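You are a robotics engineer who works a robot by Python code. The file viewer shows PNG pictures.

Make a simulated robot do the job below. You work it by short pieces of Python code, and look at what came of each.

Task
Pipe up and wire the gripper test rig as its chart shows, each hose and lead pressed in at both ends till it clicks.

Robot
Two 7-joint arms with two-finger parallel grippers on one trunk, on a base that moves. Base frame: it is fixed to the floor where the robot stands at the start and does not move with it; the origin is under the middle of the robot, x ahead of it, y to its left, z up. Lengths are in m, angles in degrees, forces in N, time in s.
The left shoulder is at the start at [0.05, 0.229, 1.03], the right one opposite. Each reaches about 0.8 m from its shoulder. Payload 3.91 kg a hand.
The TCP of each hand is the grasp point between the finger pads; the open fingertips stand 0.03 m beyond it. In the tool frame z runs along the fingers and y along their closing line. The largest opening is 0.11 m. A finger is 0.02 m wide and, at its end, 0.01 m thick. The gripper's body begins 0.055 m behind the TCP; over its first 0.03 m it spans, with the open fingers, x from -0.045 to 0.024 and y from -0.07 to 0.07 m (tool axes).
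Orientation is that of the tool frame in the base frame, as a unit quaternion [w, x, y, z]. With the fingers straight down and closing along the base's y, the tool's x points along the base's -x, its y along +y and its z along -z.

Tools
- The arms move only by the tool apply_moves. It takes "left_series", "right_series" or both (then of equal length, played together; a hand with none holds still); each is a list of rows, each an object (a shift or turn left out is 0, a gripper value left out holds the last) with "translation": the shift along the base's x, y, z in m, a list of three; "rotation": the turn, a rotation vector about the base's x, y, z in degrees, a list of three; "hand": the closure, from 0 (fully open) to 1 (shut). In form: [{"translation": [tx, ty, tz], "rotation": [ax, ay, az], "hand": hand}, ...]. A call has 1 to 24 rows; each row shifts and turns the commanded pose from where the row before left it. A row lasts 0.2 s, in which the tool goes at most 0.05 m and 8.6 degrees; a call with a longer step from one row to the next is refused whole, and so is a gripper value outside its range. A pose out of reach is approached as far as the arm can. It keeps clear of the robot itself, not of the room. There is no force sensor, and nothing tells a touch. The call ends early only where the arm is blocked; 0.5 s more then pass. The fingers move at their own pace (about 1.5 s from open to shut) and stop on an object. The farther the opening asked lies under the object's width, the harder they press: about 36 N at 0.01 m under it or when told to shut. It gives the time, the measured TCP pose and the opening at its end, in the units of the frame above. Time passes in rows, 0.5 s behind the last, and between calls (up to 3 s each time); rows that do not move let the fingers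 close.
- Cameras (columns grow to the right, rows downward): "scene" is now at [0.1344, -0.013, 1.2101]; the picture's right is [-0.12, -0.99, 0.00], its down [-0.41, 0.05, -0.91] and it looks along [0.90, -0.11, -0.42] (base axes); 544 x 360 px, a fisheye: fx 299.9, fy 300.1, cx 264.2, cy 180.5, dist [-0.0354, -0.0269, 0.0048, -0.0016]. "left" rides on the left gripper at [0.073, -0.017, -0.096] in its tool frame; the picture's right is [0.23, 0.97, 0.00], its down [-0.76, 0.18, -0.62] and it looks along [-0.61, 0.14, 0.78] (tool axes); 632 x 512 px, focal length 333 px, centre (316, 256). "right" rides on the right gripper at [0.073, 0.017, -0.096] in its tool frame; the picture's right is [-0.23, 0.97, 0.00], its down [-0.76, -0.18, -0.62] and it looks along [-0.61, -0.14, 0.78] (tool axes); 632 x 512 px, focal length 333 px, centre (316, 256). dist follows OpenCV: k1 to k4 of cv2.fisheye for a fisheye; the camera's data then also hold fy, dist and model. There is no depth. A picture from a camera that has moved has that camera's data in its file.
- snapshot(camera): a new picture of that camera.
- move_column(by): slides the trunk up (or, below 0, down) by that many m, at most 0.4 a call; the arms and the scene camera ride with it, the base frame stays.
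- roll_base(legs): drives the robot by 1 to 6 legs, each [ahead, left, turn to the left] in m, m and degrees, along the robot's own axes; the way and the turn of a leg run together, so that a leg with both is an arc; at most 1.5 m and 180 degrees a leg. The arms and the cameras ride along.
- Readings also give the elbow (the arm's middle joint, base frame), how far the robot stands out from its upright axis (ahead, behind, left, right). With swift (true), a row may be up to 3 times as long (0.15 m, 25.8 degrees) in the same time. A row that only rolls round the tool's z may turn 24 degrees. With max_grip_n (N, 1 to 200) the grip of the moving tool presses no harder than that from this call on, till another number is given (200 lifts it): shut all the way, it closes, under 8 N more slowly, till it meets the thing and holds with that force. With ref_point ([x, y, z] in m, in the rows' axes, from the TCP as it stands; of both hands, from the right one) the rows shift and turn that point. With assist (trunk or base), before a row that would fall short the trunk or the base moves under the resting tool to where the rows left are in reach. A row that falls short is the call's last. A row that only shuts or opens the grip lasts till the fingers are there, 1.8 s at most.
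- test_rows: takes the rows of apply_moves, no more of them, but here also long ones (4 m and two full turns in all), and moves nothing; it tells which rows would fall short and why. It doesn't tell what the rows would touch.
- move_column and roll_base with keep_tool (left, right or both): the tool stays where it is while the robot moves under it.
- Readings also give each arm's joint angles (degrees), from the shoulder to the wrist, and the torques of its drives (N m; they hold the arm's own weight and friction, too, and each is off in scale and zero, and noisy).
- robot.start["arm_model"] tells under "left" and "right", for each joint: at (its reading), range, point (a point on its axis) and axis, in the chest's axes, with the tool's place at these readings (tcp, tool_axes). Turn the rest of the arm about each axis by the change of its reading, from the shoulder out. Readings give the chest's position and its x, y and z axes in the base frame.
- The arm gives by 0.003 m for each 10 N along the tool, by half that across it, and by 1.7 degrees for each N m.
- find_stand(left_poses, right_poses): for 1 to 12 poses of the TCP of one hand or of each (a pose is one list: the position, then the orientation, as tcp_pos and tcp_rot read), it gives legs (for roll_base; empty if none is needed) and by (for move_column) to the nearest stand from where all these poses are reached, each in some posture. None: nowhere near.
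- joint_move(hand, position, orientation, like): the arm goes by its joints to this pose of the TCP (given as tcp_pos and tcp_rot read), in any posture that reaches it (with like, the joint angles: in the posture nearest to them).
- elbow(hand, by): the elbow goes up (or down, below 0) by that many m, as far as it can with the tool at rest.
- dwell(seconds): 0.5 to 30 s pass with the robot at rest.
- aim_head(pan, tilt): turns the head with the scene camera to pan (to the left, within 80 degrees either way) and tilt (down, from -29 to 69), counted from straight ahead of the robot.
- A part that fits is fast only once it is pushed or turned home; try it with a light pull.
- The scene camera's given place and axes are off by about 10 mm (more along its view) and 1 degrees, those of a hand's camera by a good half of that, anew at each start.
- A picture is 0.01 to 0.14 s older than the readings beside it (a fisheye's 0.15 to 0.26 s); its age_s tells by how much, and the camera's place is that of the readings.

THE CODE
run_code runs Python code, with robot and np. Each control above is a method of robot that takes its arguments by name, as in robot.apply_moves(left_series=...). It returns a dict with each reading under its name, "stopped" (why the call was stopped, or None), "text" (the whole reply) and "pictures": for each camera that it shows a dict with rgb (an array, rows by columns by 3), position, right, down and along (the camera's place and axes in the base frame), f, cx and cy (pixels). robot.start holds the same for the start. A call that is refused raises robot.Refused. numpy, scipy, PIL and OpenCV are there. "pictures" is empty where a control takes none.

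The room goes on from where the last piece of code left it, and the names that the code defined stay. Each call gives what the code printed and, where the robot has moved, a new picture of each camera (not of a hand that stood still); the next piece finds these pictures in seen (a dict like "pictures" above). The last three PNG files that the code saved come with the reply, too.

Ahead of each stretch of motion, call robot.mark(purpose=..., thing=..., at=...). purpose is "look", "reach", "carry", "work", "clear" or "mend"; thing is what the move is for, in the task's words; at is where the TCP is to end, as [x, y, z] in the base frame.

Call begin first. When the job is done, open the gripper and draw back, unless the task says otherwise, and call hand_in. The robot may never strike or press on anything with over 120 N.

Request:
begin()

```text
The code runs in /workdir/runs/start0.
t: 0.0
left_tcp_pos: [0.2652, 0.1133, 1.1842]
left_tcp_rot: [0.001, 0.0, 1.0, 0.0]
left_gripper_width: 0.11
left_joint angles: [136.9, 32.0, -75.7, 100.1, -38.9, 115.2, -94.2]
left_joint torques: [7.39, -0.35, 4.6, -3.53, 0.06, 0.04, -0.01]
left_elbow: [0.2338, 0.3772, 1.2315]
right_tcp_pos: [0.3272, -0.1314, 1.2442]
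right_tcp_rot: [-0.001, 0.0, 1.0, 0.001]
right_gripper_width: 0.1101
right_joint angles: [156.1, 25.6, -106.9, 77.9, -33.7, 115.2, -123.4]
right_joint torques: [7.56, -0.88, 2.95, -3.35, -0.03, -0.02, -0.03]
right_elbow: [0.1709, -0.343, 1.2893]
trunk travel left (down, up): [-0.25, 0.253]
robot x, y, heading: [0.0001, -0.0023, -0.0]
stands out: [0.374, 0.295, 0.442, 0.417]
chest position: [-0.0006, 0.0004, 1.0319]
chest axes: [[1.0, 0.0, 0.0], [0.0, 1.0, 0.0], [0.0, 0.0, 1.0]]
head pan, tilt: [-7.1, 24.7]
at 0 s; pictures: scene, right, left
```

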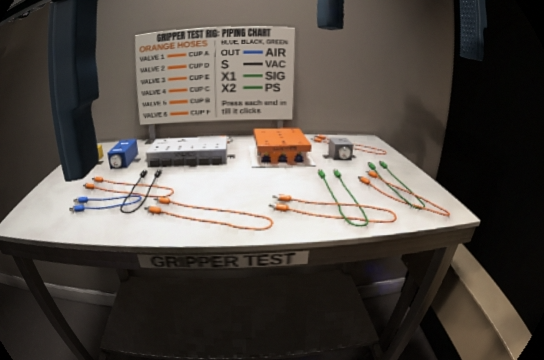

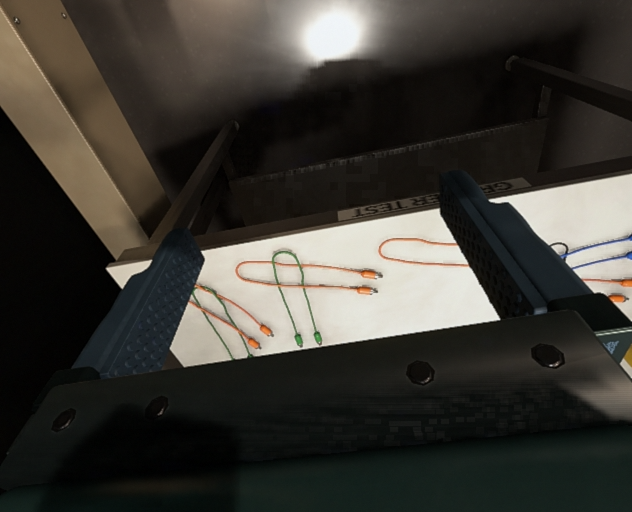

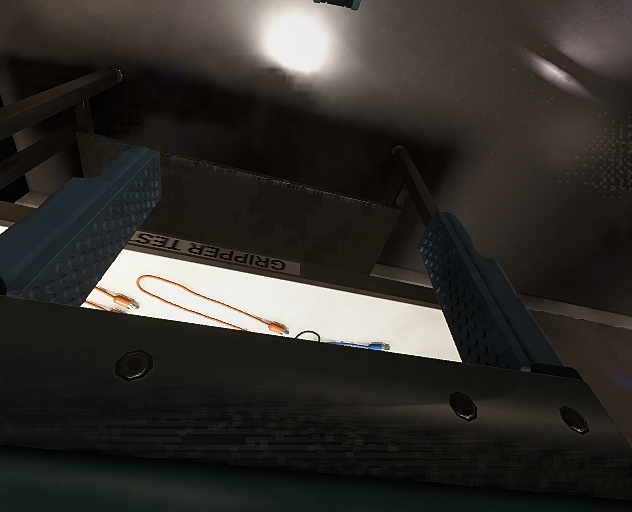

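```python
import cv2, json
from PIL import Image
print(robot.start.keys())
for k,v in robot.start.items():
    if k not in('pictures','text'): print(k, v)
print({k:{a:(b if a!='rgb' else b.shape) for a,b in v.items()} for k,v in robot.start['pictures'].items()})
im=robot.start['pictures']['scene']['rgb']
def save(im,name,box=None,s=1):
    if box: im=im[box[1]:box[3],box[0]:box[2]]
    im=cv2.resize(np.ascontiguousarray(im),None,fx=s,fy=s,interpolation=cv2.INTER_CUBIC)
    Image.fromarray(im).save(name)
save(im,'a.png',(120,15,310,135),6)
save(im,'b.png',(50,115,270,245),6)
save(im,'c.png',(240,115,480,245),6)
print([m for m in dir(robot) if not m.startswith('_')])
```

```text
dict_keys(['stopped', 'text', 't', 'left_tcp_pos', 'left_tcp_rot', 'left_gripper_width', 'left_joint angles', 'left_joint torques', 'left_elbow', 'right_tcp_pos', 'right_tcp_rot', 'right_gripper_width', 'right_joint angles', 'right_joint torques', 'right_elbow', 'trunk travel left (down, up)', 'robot x, y, heading', 'stands out', 'chest position', 'chest axes', 'head pan, tilt', 'pictures', 'arm_model'])
stopped None
t 0.0
left_tcp_pos [0.2652, 0.1133, 1.1842]
left_tcp_rot [0.001, 0.0, 1.0, 0.0]
left_gripper_width 0.11
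left_joint angles [136.9, 32.0, -75.7, 100.1, -38.9, 115.2, -94.2]
left_joint torques [7.39, -0.35, 4.6, -3.53, 0.06, 0.04, -0.01]
left_elbow [0.2338, 0.3772, 1.2315]
right_tcp_pos [0.3272, -0.1314, 1.2442]
right_tcp_rot [-0.001, 0.0, 1.0, 0.001]
right_gripper_width 0.1101
right_joint angles [156.1, 25.6, -106.9, 77.9, -33.7, 115.2, -123.4]
right_joint torques [7.56, -0.88, 2.95, -3.35, -0.03, -0.02, -0.03]
right_elbow [0.1709, -0.343, 1.2893]
trunk travel left (down, up) [-0.25, 0.253]
robot x, y, heading [0.0001, -0.0023, -0.0]
stands out [0.374, 0.295, 0.442, 0.417]
chest position [-0.0006, 0.0004, 1.0319]
chest axes [[1.0, 0.0, 0.0], [0.0, 1.0, 0.0], [0.0, 0.0, 1.0]]
head pan, tilt [-7.1, 24.7]
arm_model {'left': {'at': [136.88, 31.98, -75.74, 100.1, -38.86, 115.16, -94.19], 'range': [[-66.0, 170.0], [-23.0, 147.0], [-147.0, 147.0], [2.0, 144.0], [-164.0, 164.0], [-115.0, 115.0], [-172.0, 172.0]], 'point': [[0.05, 0.1646, 0.0], [0.05, 0.229, 0.0], [0.1039, 0.2783, 0.0576], [0.2331, 0.3768, 0.2028], [0.2516, 0.2977, 0.2578], [0.2652, 0.1136, 0.3447], [0.2652, 0.1136, 0.2897]], 'axis': [[0.0, -1.0, 0.0], [-0.73, 0.0, 0.6835], [-0.5797, -0.5297, -0.6191], [0.7966, -0.2089, -0.5672], [-0.0667, 0.9022, -0.4261], [0.9973, 0.074, 0.0006], [-0.0006, 0.001, 1.0]], 'slides': [False, False, False, False, False, False, False], 'tcp': [0.2653, 0.1135, 0.1547], 'tool_axes': [[-1.0, -0.0009, -0.0006], [-0.0009, 1.0, -0.001], [0.0006, -0.001, -1.0]]}, 'right': {'at': [156.11, 25.62, -106.91, 77.93, -33.71, 115.16, -123.44], 'range': [[-66.0, 170.0], [-23.0, 147.0], [-147.0, 147.0], [2.0, 144.0], [-164.0, 164.0], [-115.0, 115.0], [-172.0, 172.0]], 'point': [[0.05, -0.1646, 0.0], [0.05, -0.229, 0.0], [0.084, -0.2692, 0.0767], [0.1719, -0.3458, 0.2608], [0.2252, -0.2855, 0.3168], [0.3272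, -0.1319, 0.404], [0.3273, -0.1317, 0.349]], 'axis': [[0.0, -1.0, 0.0], [0.9143, 0.0, -0.4049], [0.3651, -0.4324, 0.8245], [-0.8239, 0.2622, 0.5024], [0.5002, 0.7533, 0.4271], [-0.8333, 0.5529, 0.0007], [0.0005, 0.0021, -1.0]], 'slides': [False, False, False, False, False, False, False], 'tcp': [0.3273, -0.1315, 0.214], 'tool_axes': [[-1.0, 0.0021, -0.0005], [0.0021, 1.0, 0.0021], [0.0005, 0.0021, -1.0]]}}
{'scene': {'position': array([ 0.1344, -0.013 ,  1.2101]), 'right': array([-0.1228, -0.9924,  0.    ]), 'down': array([-0.4148,  0.0513, -0.9085]), 'along': array([ 0.9016, -0.1116, -0.4179]), 'f': 299.9, 'cx': 264.2, 'cy': 180.5, 'fy': 300.1, 'dist': array([-0.0354, -0.0269,  0.0048, -0.0016]), 'model': 'fisheye', 'age_s': 0.236, 'rgb': (360, 544, 3)}, 'right': {'position': array([ 0.2551, -0.1136,  1.34  ]), 'right': array([0.2297, 0.9733, 0.0024]), 'down': array([ 0.761 , -0.1811,  0.6229]), 'along': array([ 0.6067, -0.1412, -0.7822]), 'f': 332.9, 'cx': 316.0, 'cy': 256.0, 'age_s': 0.037, 'rgb': (512, 632, 3)}, 'left': {'position': array([0.1925, 0.097 , 1.2789]), 'right': array([-2.272e-01,  9.738e-01, -9.000e-04]), 'down': array([0.7607, 0.178 , 0.6242]), 'along': array([ 0.608 ,  0.1411, -0.7813]), 'f': 332.9, 'cx': 316.0, 'cy': 256.0, 'age_s': 0.02, 'rgb': (512, 632, 3)}}
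['Refused', 'start']
at 0 s; pictures: a.png, b.png, c.png
```

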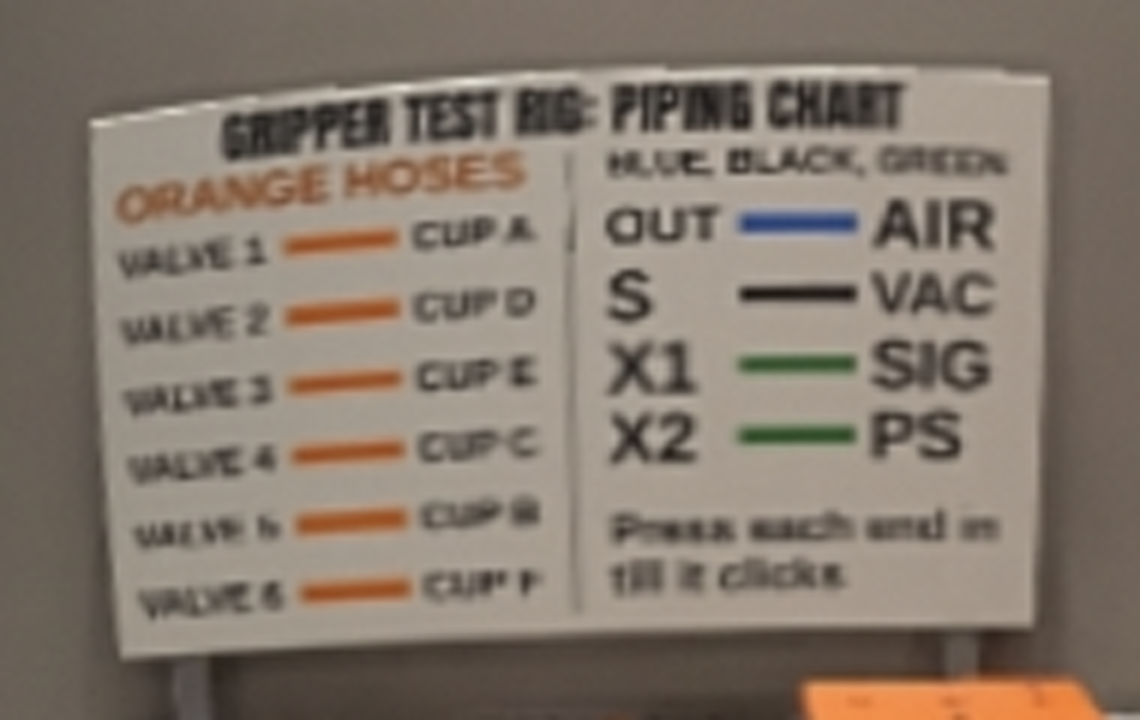

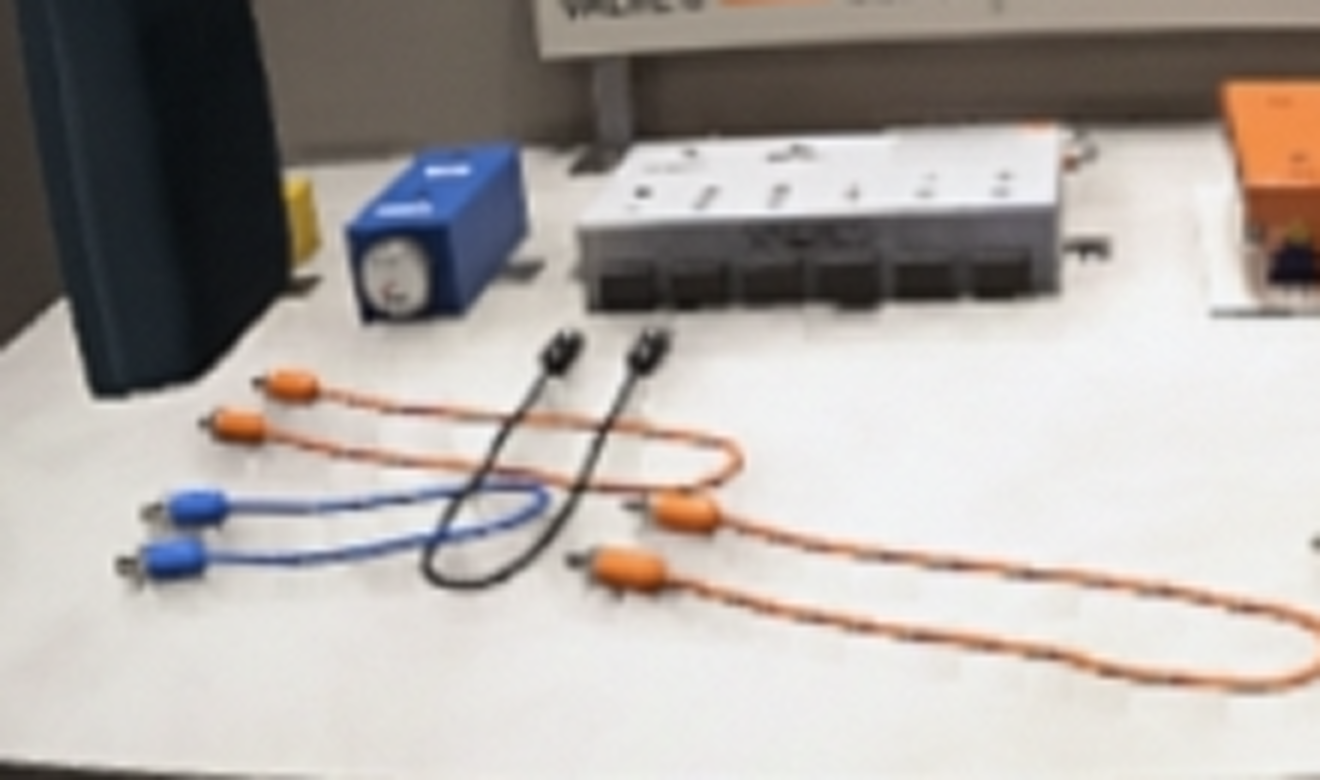

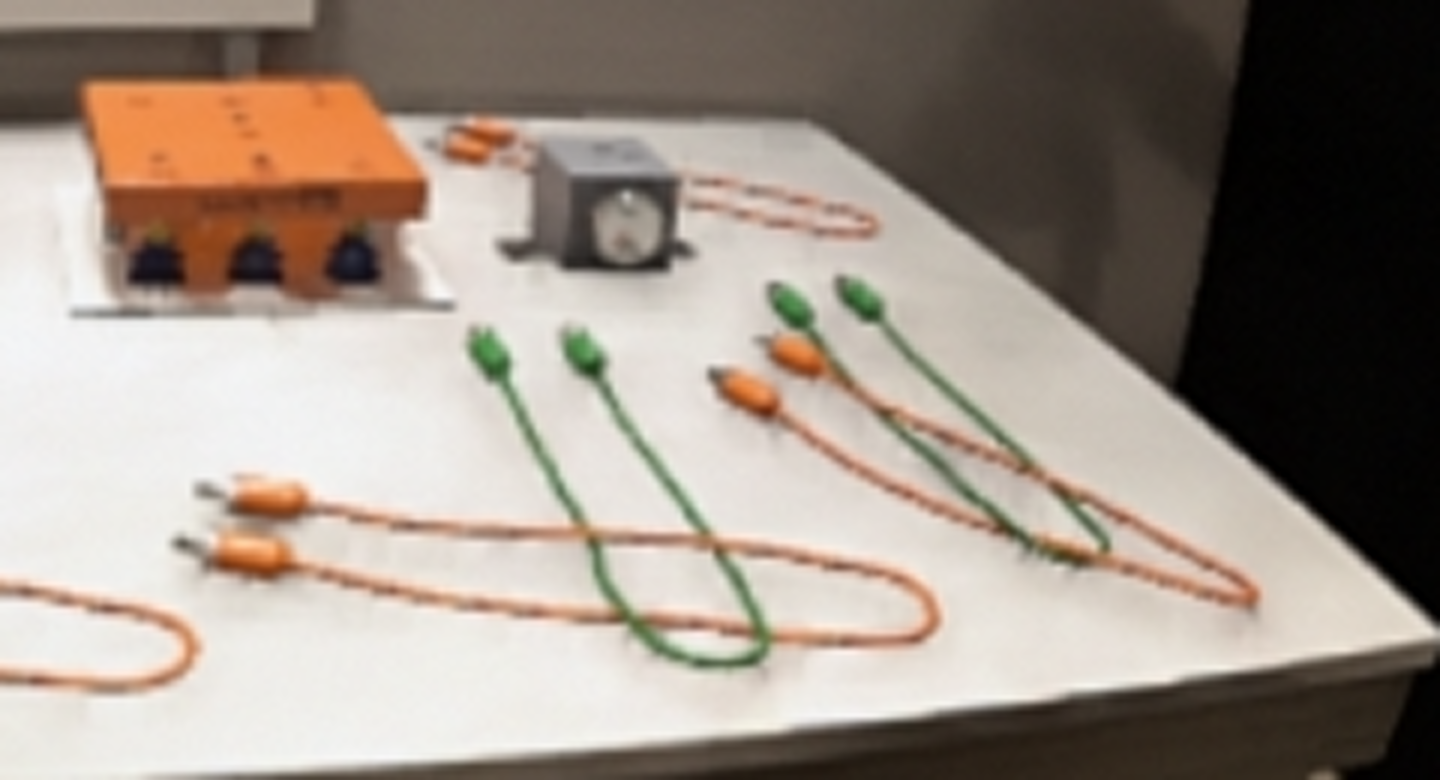

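```python
from scipy.spatial.transform import Rotation as Rot
from scipy.optimize import least_squares
np.set_printoptions(precision=4,suppress=True,linewidth=160)
def camR(c): 
    M=np.array([c['right'],c['down'],c['along']],float).T
    u,s,vt=np.linalg.svd(M); return u@vt
def ray(c,u,v):
    x=(u-c['cx'])/c['f']; y=(v-c['cy'])/c.get('fy',c['f'])
    if c.get('model')=='fisheye':
        td=np.hypot(x,y); k=c['dist']; t=td
        for i in range(20):
            t=td/(1+k[0]*t**2+k[1]*t**4+k[2]*t**6+k[3]*t**8)
        d=np.array([np.sin(t)*x/max(td,1e-9),np.sin(t)*y/max(td,1e-9),np.cos(t)])
    else:
        d=np.array([x,y,1.]); d/=np.linalg.norm(d)
    return np.array(c['position'],float),camR(c)@d
def proj(c,P):
    P=np.asarray(P,float); one=P.ndim==1; P=np.atleast_2d(P)
    q=(P-np.array(c['position']))@camR(c)
    if c.get('model')=='fisheye':
        r=np.hypot(q[:,0],q[:,1]); t=np.arctan2(r,q[:,2]); k=c['dist']
        td=t*(1+k[0]*t**2+k[1]*t**4+k[2]*t**6+k[3]*t**8)
        x=td*q[:,0]/np.maximum(r,1e-9); y=td*q[:,1]/np.maximum(r,1e-9)
    else:
        x=q[:,0]/q[:,2]; y=q[:,1]/q[:,2]
    o=np.stack([x*c['f']+c['cx'],y*c.get('fy',c['f'])+c['cy']],1)
    return o[0] if one else o
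def onz(c,u,v,z):
    p,d=ray(c,u,v); return p+d*(z-p[2])/d[2]
def tri(obs):
    A=np.zeros((3,3)); b=np.zeros(3)
    for c,u,v in obs:
        p,d=ray(c,u,v); M=np.eye(3)-np.outer(d,d); A+=M; b+=M@p
    P=np.linalg.solve(A,b)
    return P,[np.round(proj(c,P)-[u,v],1) for c,u,v in obs]
S0=robot.start['pictures']
s,r,l=S0['scene'],S0['right'],S0['left']
for a,b in [((321.5,174),(298.5,341)),((337.5,173.5),(318,338)),((285,198),(366,290)),((282,207),(370,274)),((364.5,180.5),(266,330)),((478,226),(107,265))]:
    print(tri([(s,*a),(r,*b)]))
print(tri([(s,154,210),(l,277,328)]))
print(tri([(s,79,208),(l,375,346)]))
```

```text
(array([ 0.8281, -0.2693,  0.8941]), [array([6.2, 1.3]), array([7.7, 1.4])])
(array([ 0.7183, -0.2345,  0.9591]), [array([-6.9, -4.5]), array([-8.8, -5.4])])
(array([ 0.6786, -0.1229,  0.9159]), [array([-0.6, -0.3]), array([-0.8, -0.3])])
(array([ 0.6439, -0.1107,  0.9145]), [array([-0.5, -0.2]), array([-0.6, -0.2])])
(array([ 0.738 , -0.3309,  0.918 ]), [array([-1.4, -0.5]), array([-1.7, -0.7])])
(array([ 0.5465, -0.5841,  0.8691]), [array([-2.5, -0.6]), array([-4.4, -1.6])])
(array([0.6043, 0.1313, 0.9451]), [array([ 0.3, -0.3]), array([ 0.4, -0.4])])
(array([0.5917, 0.2848, 0.9615]), [array([ 0.4, -0.4]), array([ 0.6, -0.5])])
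at 0 s; pictures: none, as the robot has not moved
```

```python
LOG=[]   # all pictures with the readings
def keep(tag,pics,rd):
    for k,c in pics.items():
        LOG.append(dict(tag=tag,cam=k,c=c,rd={a:b for a,b in rd.items() if a not in('pictures','text','arm_model')}))
keep('start',S0,robot.start)
robot.mark(purpose='look',thing='gripper test rig',at=[0.2652,0.1133,1.40])
R=robot.move_column(by=0.22)
R=robot.aim_head(pan=0,tilt=36)
print(R['text'])
print(R['pictures'].keys())
```

```text
t: 4.4
left_tcp_pos: [0.2643, 0.1137, 1.4047]
left_tcp_rot: [0.001, 0.0, 1.0, 0.0]
left_gripper_width: 0.11
left_joint angles: [137.1, 31.9, -75.8, 99.7, -38.7, 115.4, -94.3]
left_joint torques: [7.6, -0.45, 4.6, -3.72, 0.06, 0.03, 0.01]
left_elbow: [0.2348, 0.3771, 1.4526]
right_tcp_pos: [0.3284, -0.1317, 1.4642]
right_tcp_rot: [-0.001, 0.0, 1.0, 0.001]
right_gripper_width: 0.1101
right_joint angles: [156.2, 25.5, -106.8, 77.5, -33.7, 115.5, -123.5]
right_joint torques: [7.79, -1.2, 2.75, -3.69, -0.01, 0.08, -0.02]
right_elbow: [0.1713, -0.3485, 1.5099]
trunk travel left (down, up): [-0.47, 0.033]
robot x, y, heading: [0.0001, -0.0023, -0.0]
stands out: [0.374, 0.295, 0.441, 0.416]
chest position: [0.0, -0.0002, 1.2485]
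chest axes: [[1.0, 0.0, 0.0], [0.0, 1.0, 0.0], [0.0, 0.0, 1.0]]
head pan, tilt: [-0.1, 36.0]
dict_keys([])
at 4 s; pictures: scene, right, left
```

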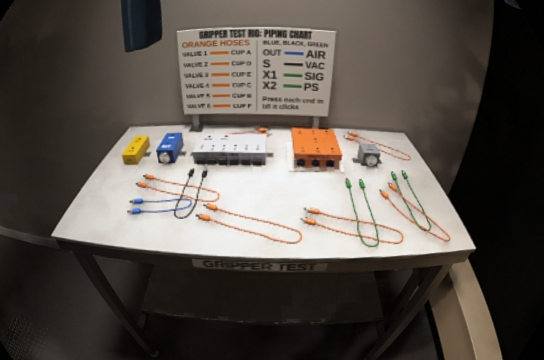

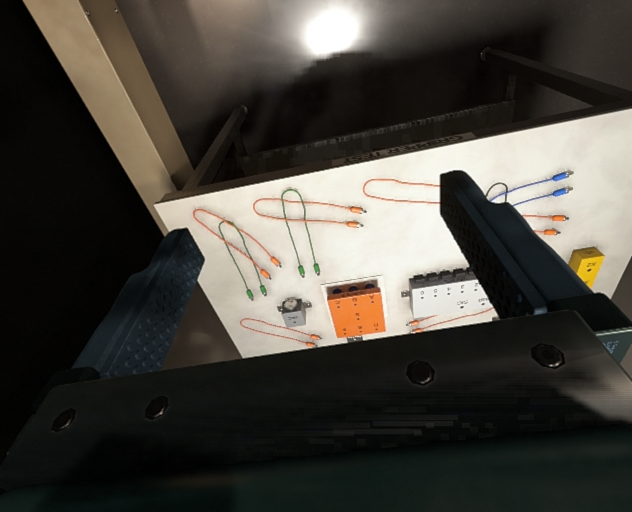

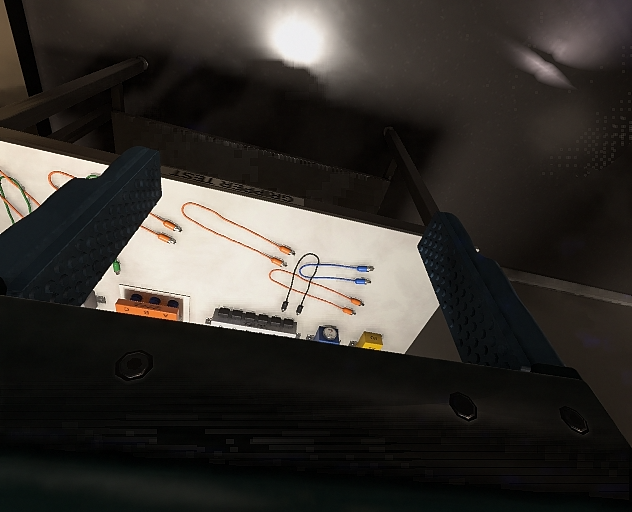

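```python
keep('up',seen,R)
S1=dict(seen)
print({k:v['position'] for k,v in S1.items()})
save(S1['scene']['rgb'],'a.png',(110,115,290,250),8)
save(S1['scene']['rgb'],'b.png',(280,115,480,260),7)
save(S1['right']['rgb'],'c.png',(150,150,632,370),3)
```

```text
{'scene': array([ 0.129 , -0.0002,  1.4077]), 'right': array([ 0.2537, -0.1136,  1.5597]), 'left': array([0.1925, 0.0966, 1.5001])}
at 4 s; pictures: a.png, b.png, c.png
```

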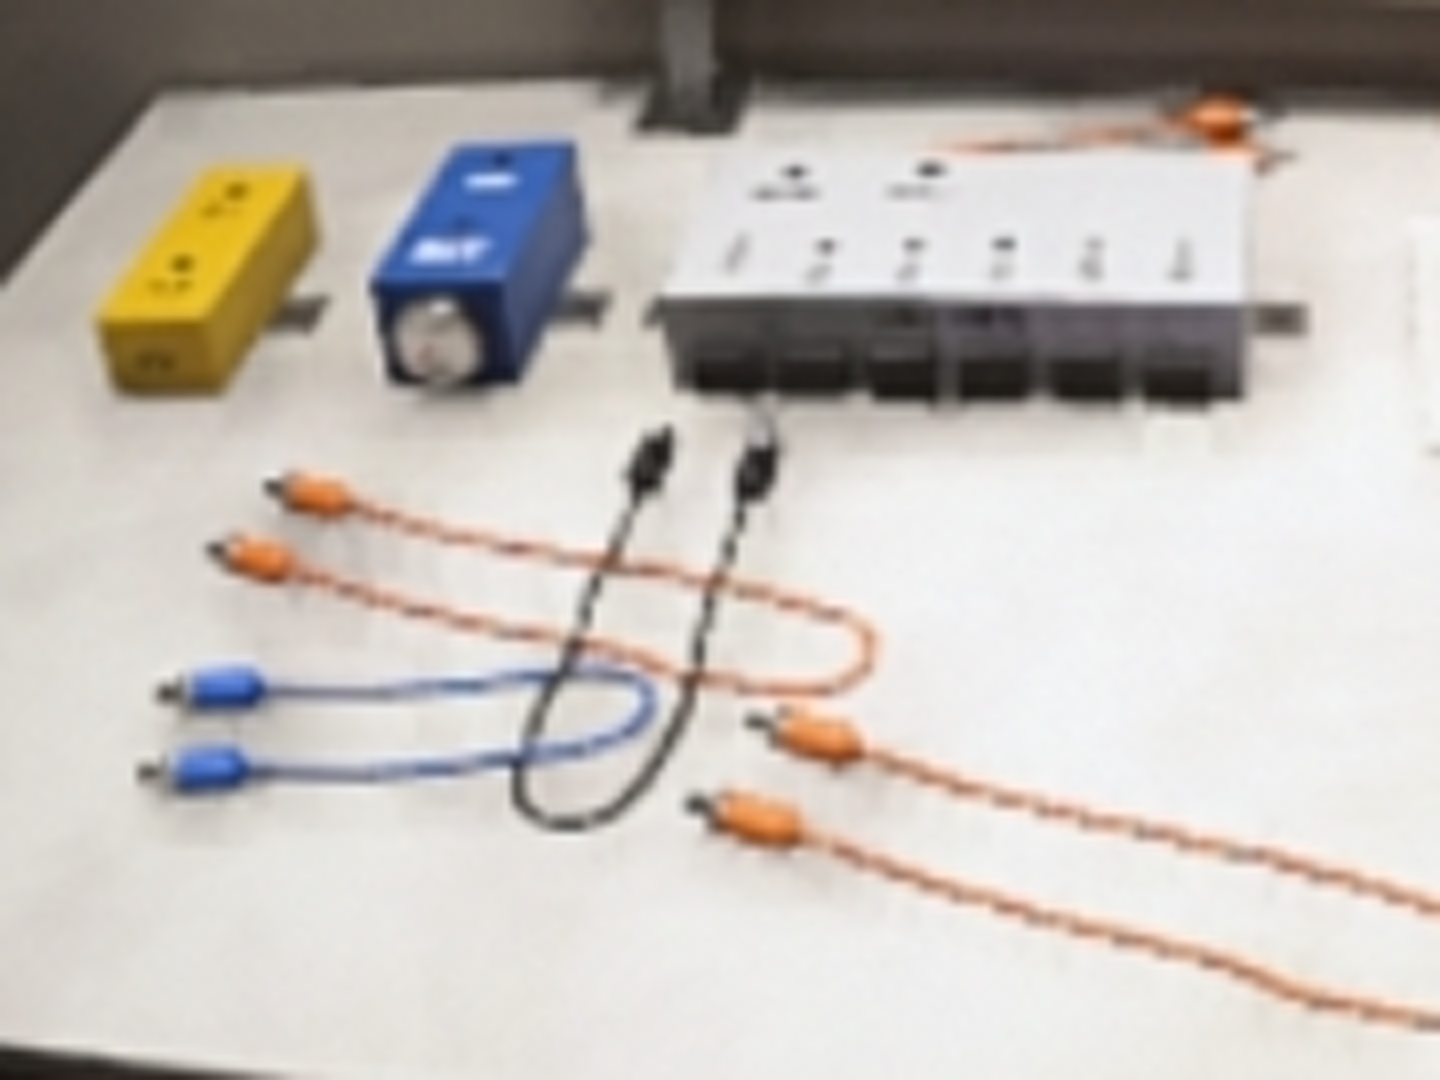

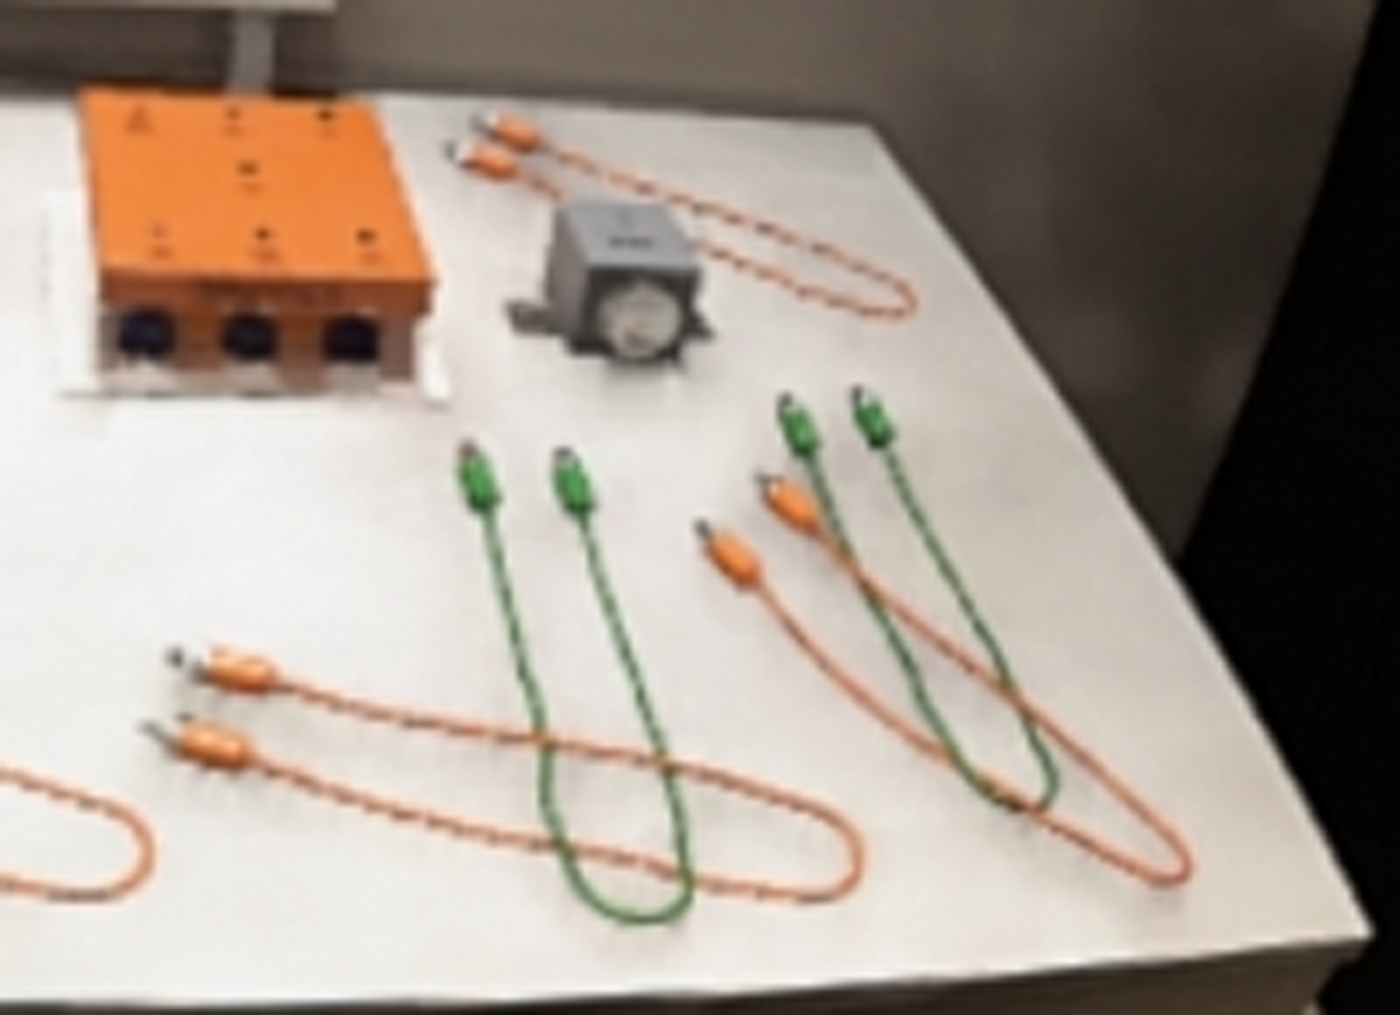

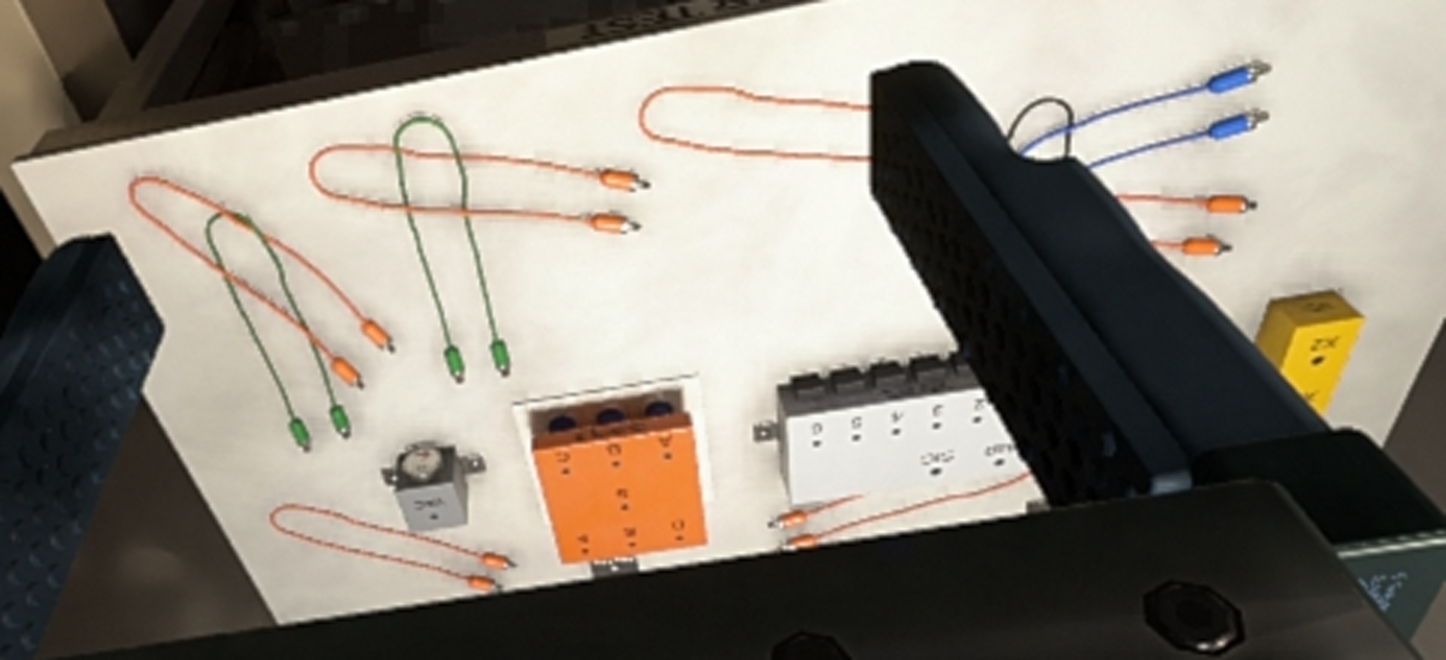

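```python
def px(X,Y,x0,y0,s): return x0+(X+.5)/s-.5, y0+(Y+.5)/s-.5
A=lambda X,Y:(S1['scene'],*px(X,Y,110,115,8))
B=lambda X,Y:(S1['scene'],*px(X,Y,280,115,7))
C=lambda X,Y:(S1['right'],*px(X,Y,150,150,3))
A0=lambda X,Y:(S0['scene'],*px(X,Y,50,115,6))
B0=lambda X,Y:(S0['scene'],*px(X,Y,240,115,6))
T={
'g1a':[B(478,480),C(501,356),B0(490,355)],
'g1b':[B(573,485),C(454,361),B0(583,353)],
'g2a':[B(798,428),C(338,419),B0(791,306)],
'g2b':[B(873,420),C(298,432),B0(860,298)],
'o3a':[B(238,672),C(609,223),B0(270,497)],
'o3b':[B(212,745),C(617,180),B0(250,552)],
'o4a':[B(789,503),C(345,372),B0(795,355)],
'o4b':[B(731,557),C(375,335),B0(748,393)],
'o5a':[B(512,135),C(483,583),B0(487,130)],
'o5b':[B(487,162),C(496,561),B0(465,148)],
'o1a':[A(318,494),C(1202,246),A0(293,386)],
'o1b':[A(260,560),C(1226,204),A0(240,425)],
'bla':[A(226,688),C(1231,126),A0(196,507)],
'blb':[A(210,768),C(1231,80),A0(174,558)],
'o6':[A(1215,118),C(803,542)],
'corner':[B(1372,932),C(14,160),B0(1436,640)],
'cupB':[B(263,234),C(615,463)],
'cupC':[B(366,237),C(566,471)],
'cupS':[B(247,167),C(624,507)],
'vac':[B(625,215),C(434,517)],
'v4':[A(1005,243),C(895,431)],
'sig':[A(931,168),C(936,471)],
'x2':[A(181,263),C(1318,360)],
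}
for k,o in T.items():
    P,e=tri(o); print(k,P,e)
```

```text
g1a [ 0.7925 -0.2382  0.9158] [array([-0. ,  0.1]), array([-0.1,  0. ]), array([-0.1, -0.1])]
g1b [ 0.7878 -0.2783  0.9167] [array([-0. ,  0.1]), array([-0.2,  0. ]), array([-0.1, -0.1])]
g2a [ 0.8286 -0.3974  0.9173] [array([-0.1, -0. ]), array([-0.6, -0.2]), array([-0.4, -0.1])]
g2b [ 0.835  -0.4384  0.9176] [array([-0.3, -0.1]), array([-0.9, -0.2]), array([-0.5, -0.2])]
o3a [ 0.6832 -0.1251  0.913 ] [array([ 0.3, -0.3]), array([ 0.7, -0.1]), array([0.4, 0.4])]
o3b [ 0.6483 -0.1123  0.911 ] [array([ 0.5, -0.4]), array([ 1.1, -0.1]), array([0.6, 0.6])]
o4a [ 0.7776 -0.3743  0.9156] [array([-0.2, -0.2]), array([-0.8, -0.3]), array([-0.6, -0.1])]
o4b [ 0.7457 -0.3368  0.9136] [array([-0.1, -0.4]), array([-0.6, -0.4]), array([-0.5,  0.1])]
o5a [ 1.0744 -0.3234  0.9295] [array([-0.1,  0.2]), array([-0.1,  0.1]), array([ 0. , -0.1])]
o5b [ 1.0451 -0.3022  0.9281] [array([-0.1,  0.2]), array([0.1, 0.2]), array([ 0.2, -0.1])]
o1a [0.8011 0.3268 0.9295] [array([2. , 1.4]), array([ 7.1, -0.2]), array([ 2.4, -0. ])]
o1b [0.7645 0.338  0.9283] [array([2.1, 1.1]), array([ 7.7, -0.7]), array([2.6, 0.2])]
bla [0.6974 0.3294 0.9254] [array([2. , 1.2]), array([ 8. , -1.1]), array([3. , 0.1])]
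blb [0.6604 0.3231 0.9234] [array([2.1, 1. ]), array([ 8.2, -1.4]), array([3.2, 0.2])]
o6 [1.0801 0.0029 0.9362] [array([1.6, 0.8]), array([2.1, 0.7])]
corner [ 0.5272 -0.5589  0.8983] [array([-1.6, -0.4]), array([-4.2, -1.9]), array([-1.3, -0.8])]
cupB [ 0.8808 -0.1578  0.9771] [array([0.7, 0.4]), array([0.9, 0.3])]
cupC [ 0.8789 -0.2007  0.9782] [array([0.4, 0.2]), array([0.5, 0.2])]
cupS [ 0.9342 -0.1587  0.9804] [array([0.7, 0.4]), array([0.9, 0.3])]
vac [ 0.9141 -0.3284  0.9734] [array([-0.1, -0.1]), array([-0.1, -0.1])]
v4 [0.9092 0.0794 0.9683] [array([2.1, 1. ]), array([2.9, 0.8])]
sig [0.9621 0.1129 0.973 ] [array([1.9, 1. ]), array([2.9, 0.8])]
x2 [0.9097 0.4122 0.9661] [array([3.2, 1.4]), array([6.5, 0.6])]
at 4 s; pictures: none, as the robot has not moved
```

```python
def gam(im,g=0.5): return (255*(im/255.)**g).astype(np.uint8)
save(gam(S1['scene']['rgb']),'a.png',None,3)
save(gam(S1['right']['rgb']),'b.png',(100,0,632,260),3)
save(gam(S1['left']['rgb']),'c.png',(0,0,632,300),2.5)
```

```text
at 4 s; pictures: a.png, b.png, c.png
```

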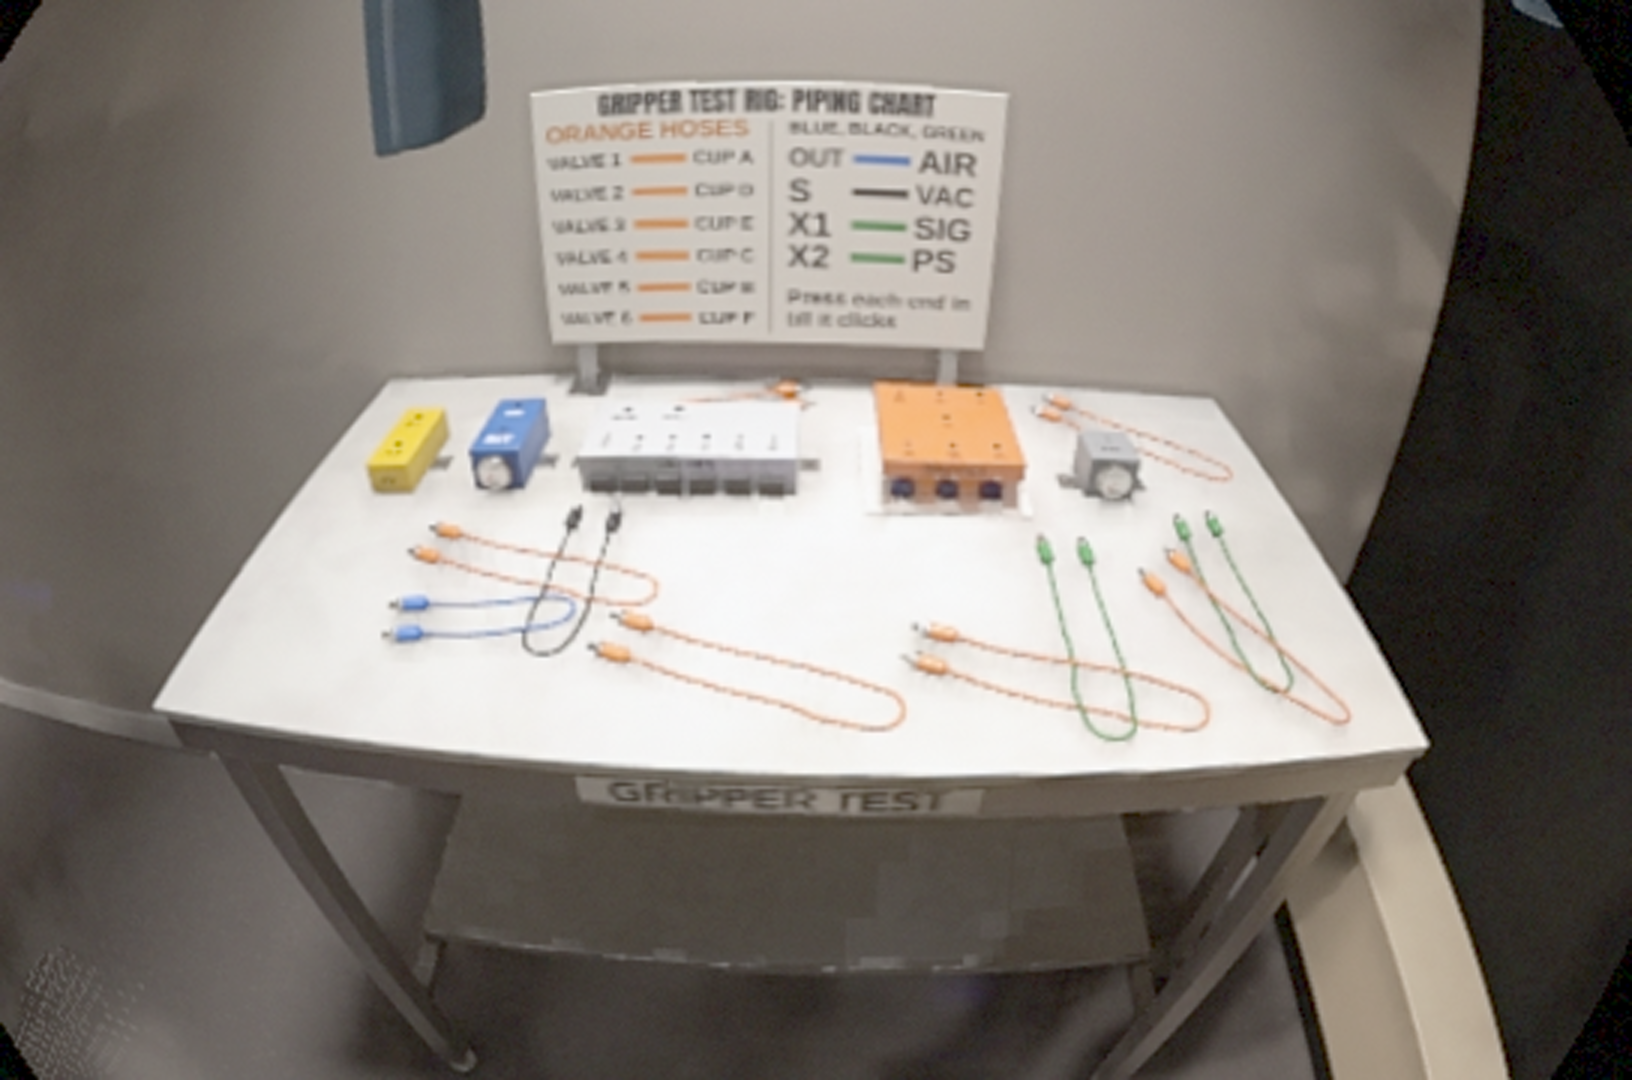

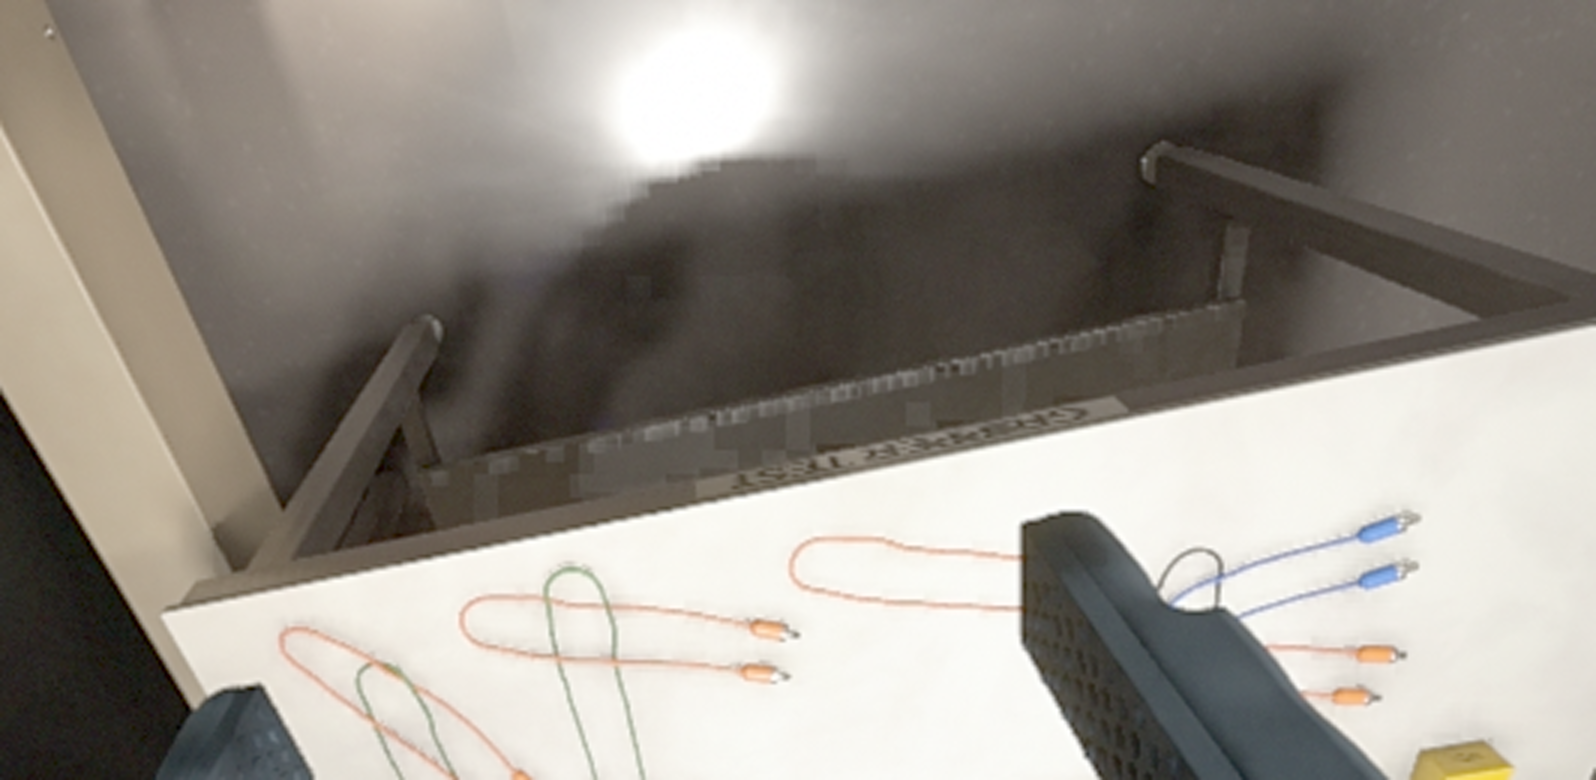

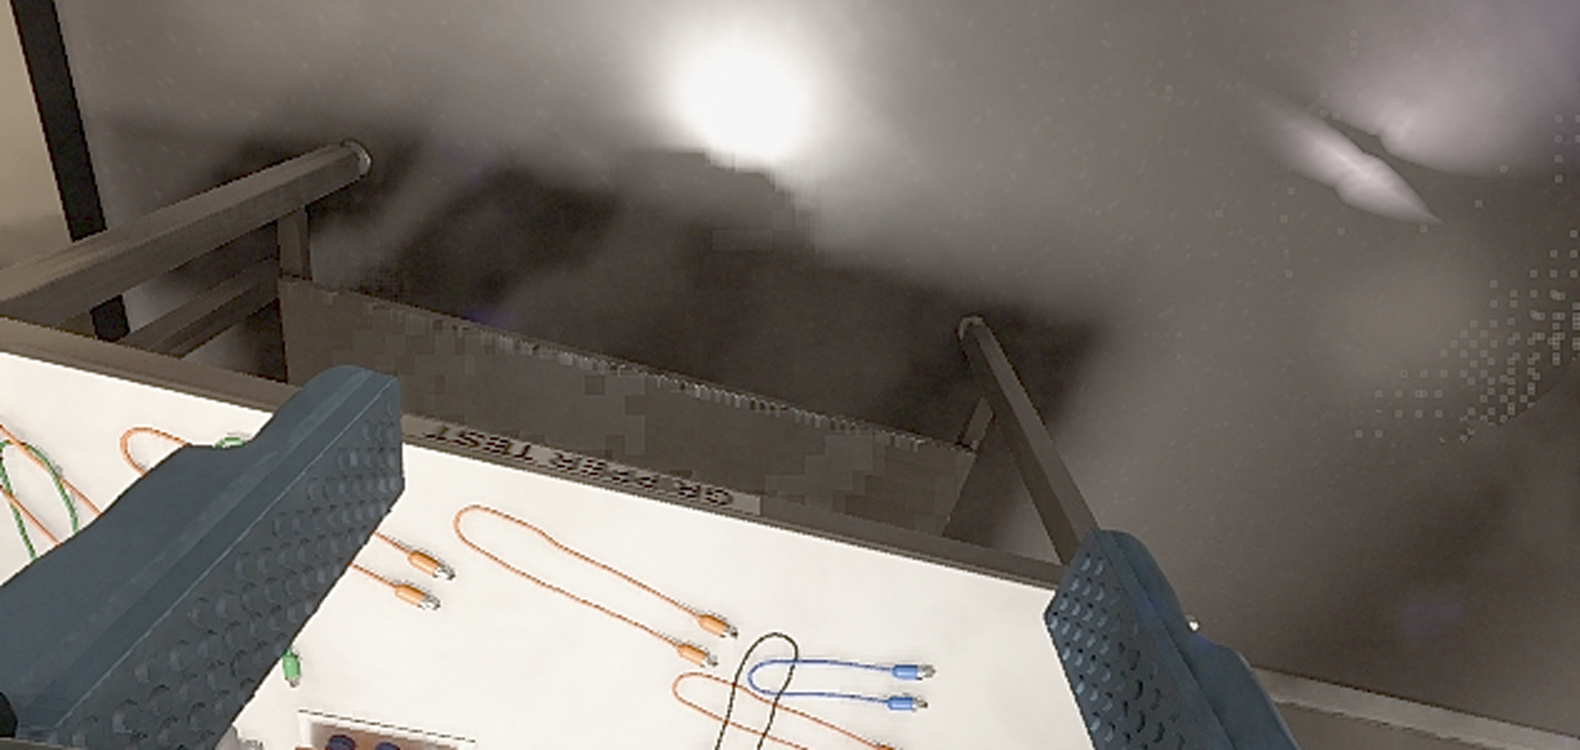

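```python
A=lambda X,Y:(S1['scene'],*px(X,Y,0,0,3))
B=lambda X,Y:(S1['right'],*px(X,Y,100,0,3))
C=lambda X,Y:(S1['left'],*px(X,Y,0,0,2.5))
print('shelfL',tri([A(427,932),B(1245,301),C(978,452)]))
print('shelfR',tri([A(1150,957),C(280,280)]))
print('footL',tri([A(462,1062),B(1155,160),C(970,328)]), onz(*A(462,1062),0.01))
print('footR',onz(*B(430,328),0.01),onz(*C(355,158),0.01))
for p in [(155,706),(1427,743),(390,379),(1213,397),(800,775),(590,385)]:
    print(p,onz(*A(*p),0.905))
# chart corners
D=lambda X,Y:(S0['scene'],*px(X,Y,120,15,6))
for a,b in [((531,93),(90,123)),((1008,93),(1050,76)),((553,343),(122,657)),((983,349),(1033,625))]:
    print(tri([A(*a),D(*b)]))
print('wall R', onz(*C(105,330),0.0), onz(*C(55,0),0.0), onz(*A(1315,1070),0))
```

```text
shelfL (array([0.7204, 0.5344, 0.254 ]), [array([2.5, 1.3]), array([ 3.1, -2.1]), array([-0.1,  2.2])])
shelfR (array([ 0.6732, -0.5153,  0.2805]), [array([ 0.7, -0.7]), array([ 1.1, -0.5])])
footL (array([0.594 , 0.5177, 0.0208]), [array([4.3, 1. ]), array([ 5. , -2.3]), array([0.6, 1.2])]) [0.5992 0.5452 0.01  ]
footR [ 0.5761 -0.5163  0.01  ] [ 0.5639 -0.5152  0.01  ]
(155, 706) [0.5651 0.5884 0.905 ]
(1427, 743) [ 0.521  -0.5566  0.905 ]
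(390, 379) [1.2219 0.5798 0.905 ]
(1213, 397) [ 1.1641 -0.5845  0.905 ]
(800, 775) [ 0.5385 -0.0053  0.905 ]
(590, 385) [1.1705 0.2641 0.905 ]
(array([1.1209, 0.291 , 1.3012]), [array([-0.5,  0.1]), array([ 0.5, -0.1])])
(array([ 1.1073, -0.2327,  1.297 ]), [array([-0.2, -0. ]), array([ 0.2, -0. ])])
(array([1.1105, 0.2903, 0.9924]), [array([-0.2,  0.1]), array([ 0.2, -0.1])])
(array([ 1.1041, -0.2271,  0.9844]), [array([-0.1, -0. ]), array([ 0.1, -0. ])])
wall R [ 0.9469 -0.9755  0.    ] [ 0.4568 -0.9181  0.    ] [ 0.494  -0.9142  0.    ]
at 4 s; pictures: none, as the robot has not moved
```

```python
robot.mark(purpose='look',thing='room between the robot and the table',at=list(R['left_tcp_pos']))
R=robot.aim_head(pan=0,tilt=62)
c=robot.snapshot(camera='scene')['pictures']['scene']
keep('down',{'scene':c},R)
save(gam(c['rgb']),'a.png',None,2.5)
print(c['position'],c['along'])
```

```text
[ 0.1007 -0.0001  1.3682] [ 0.4694 -0.0005 -0.883 ]
at 6 s; pictures: scene, a.png
```

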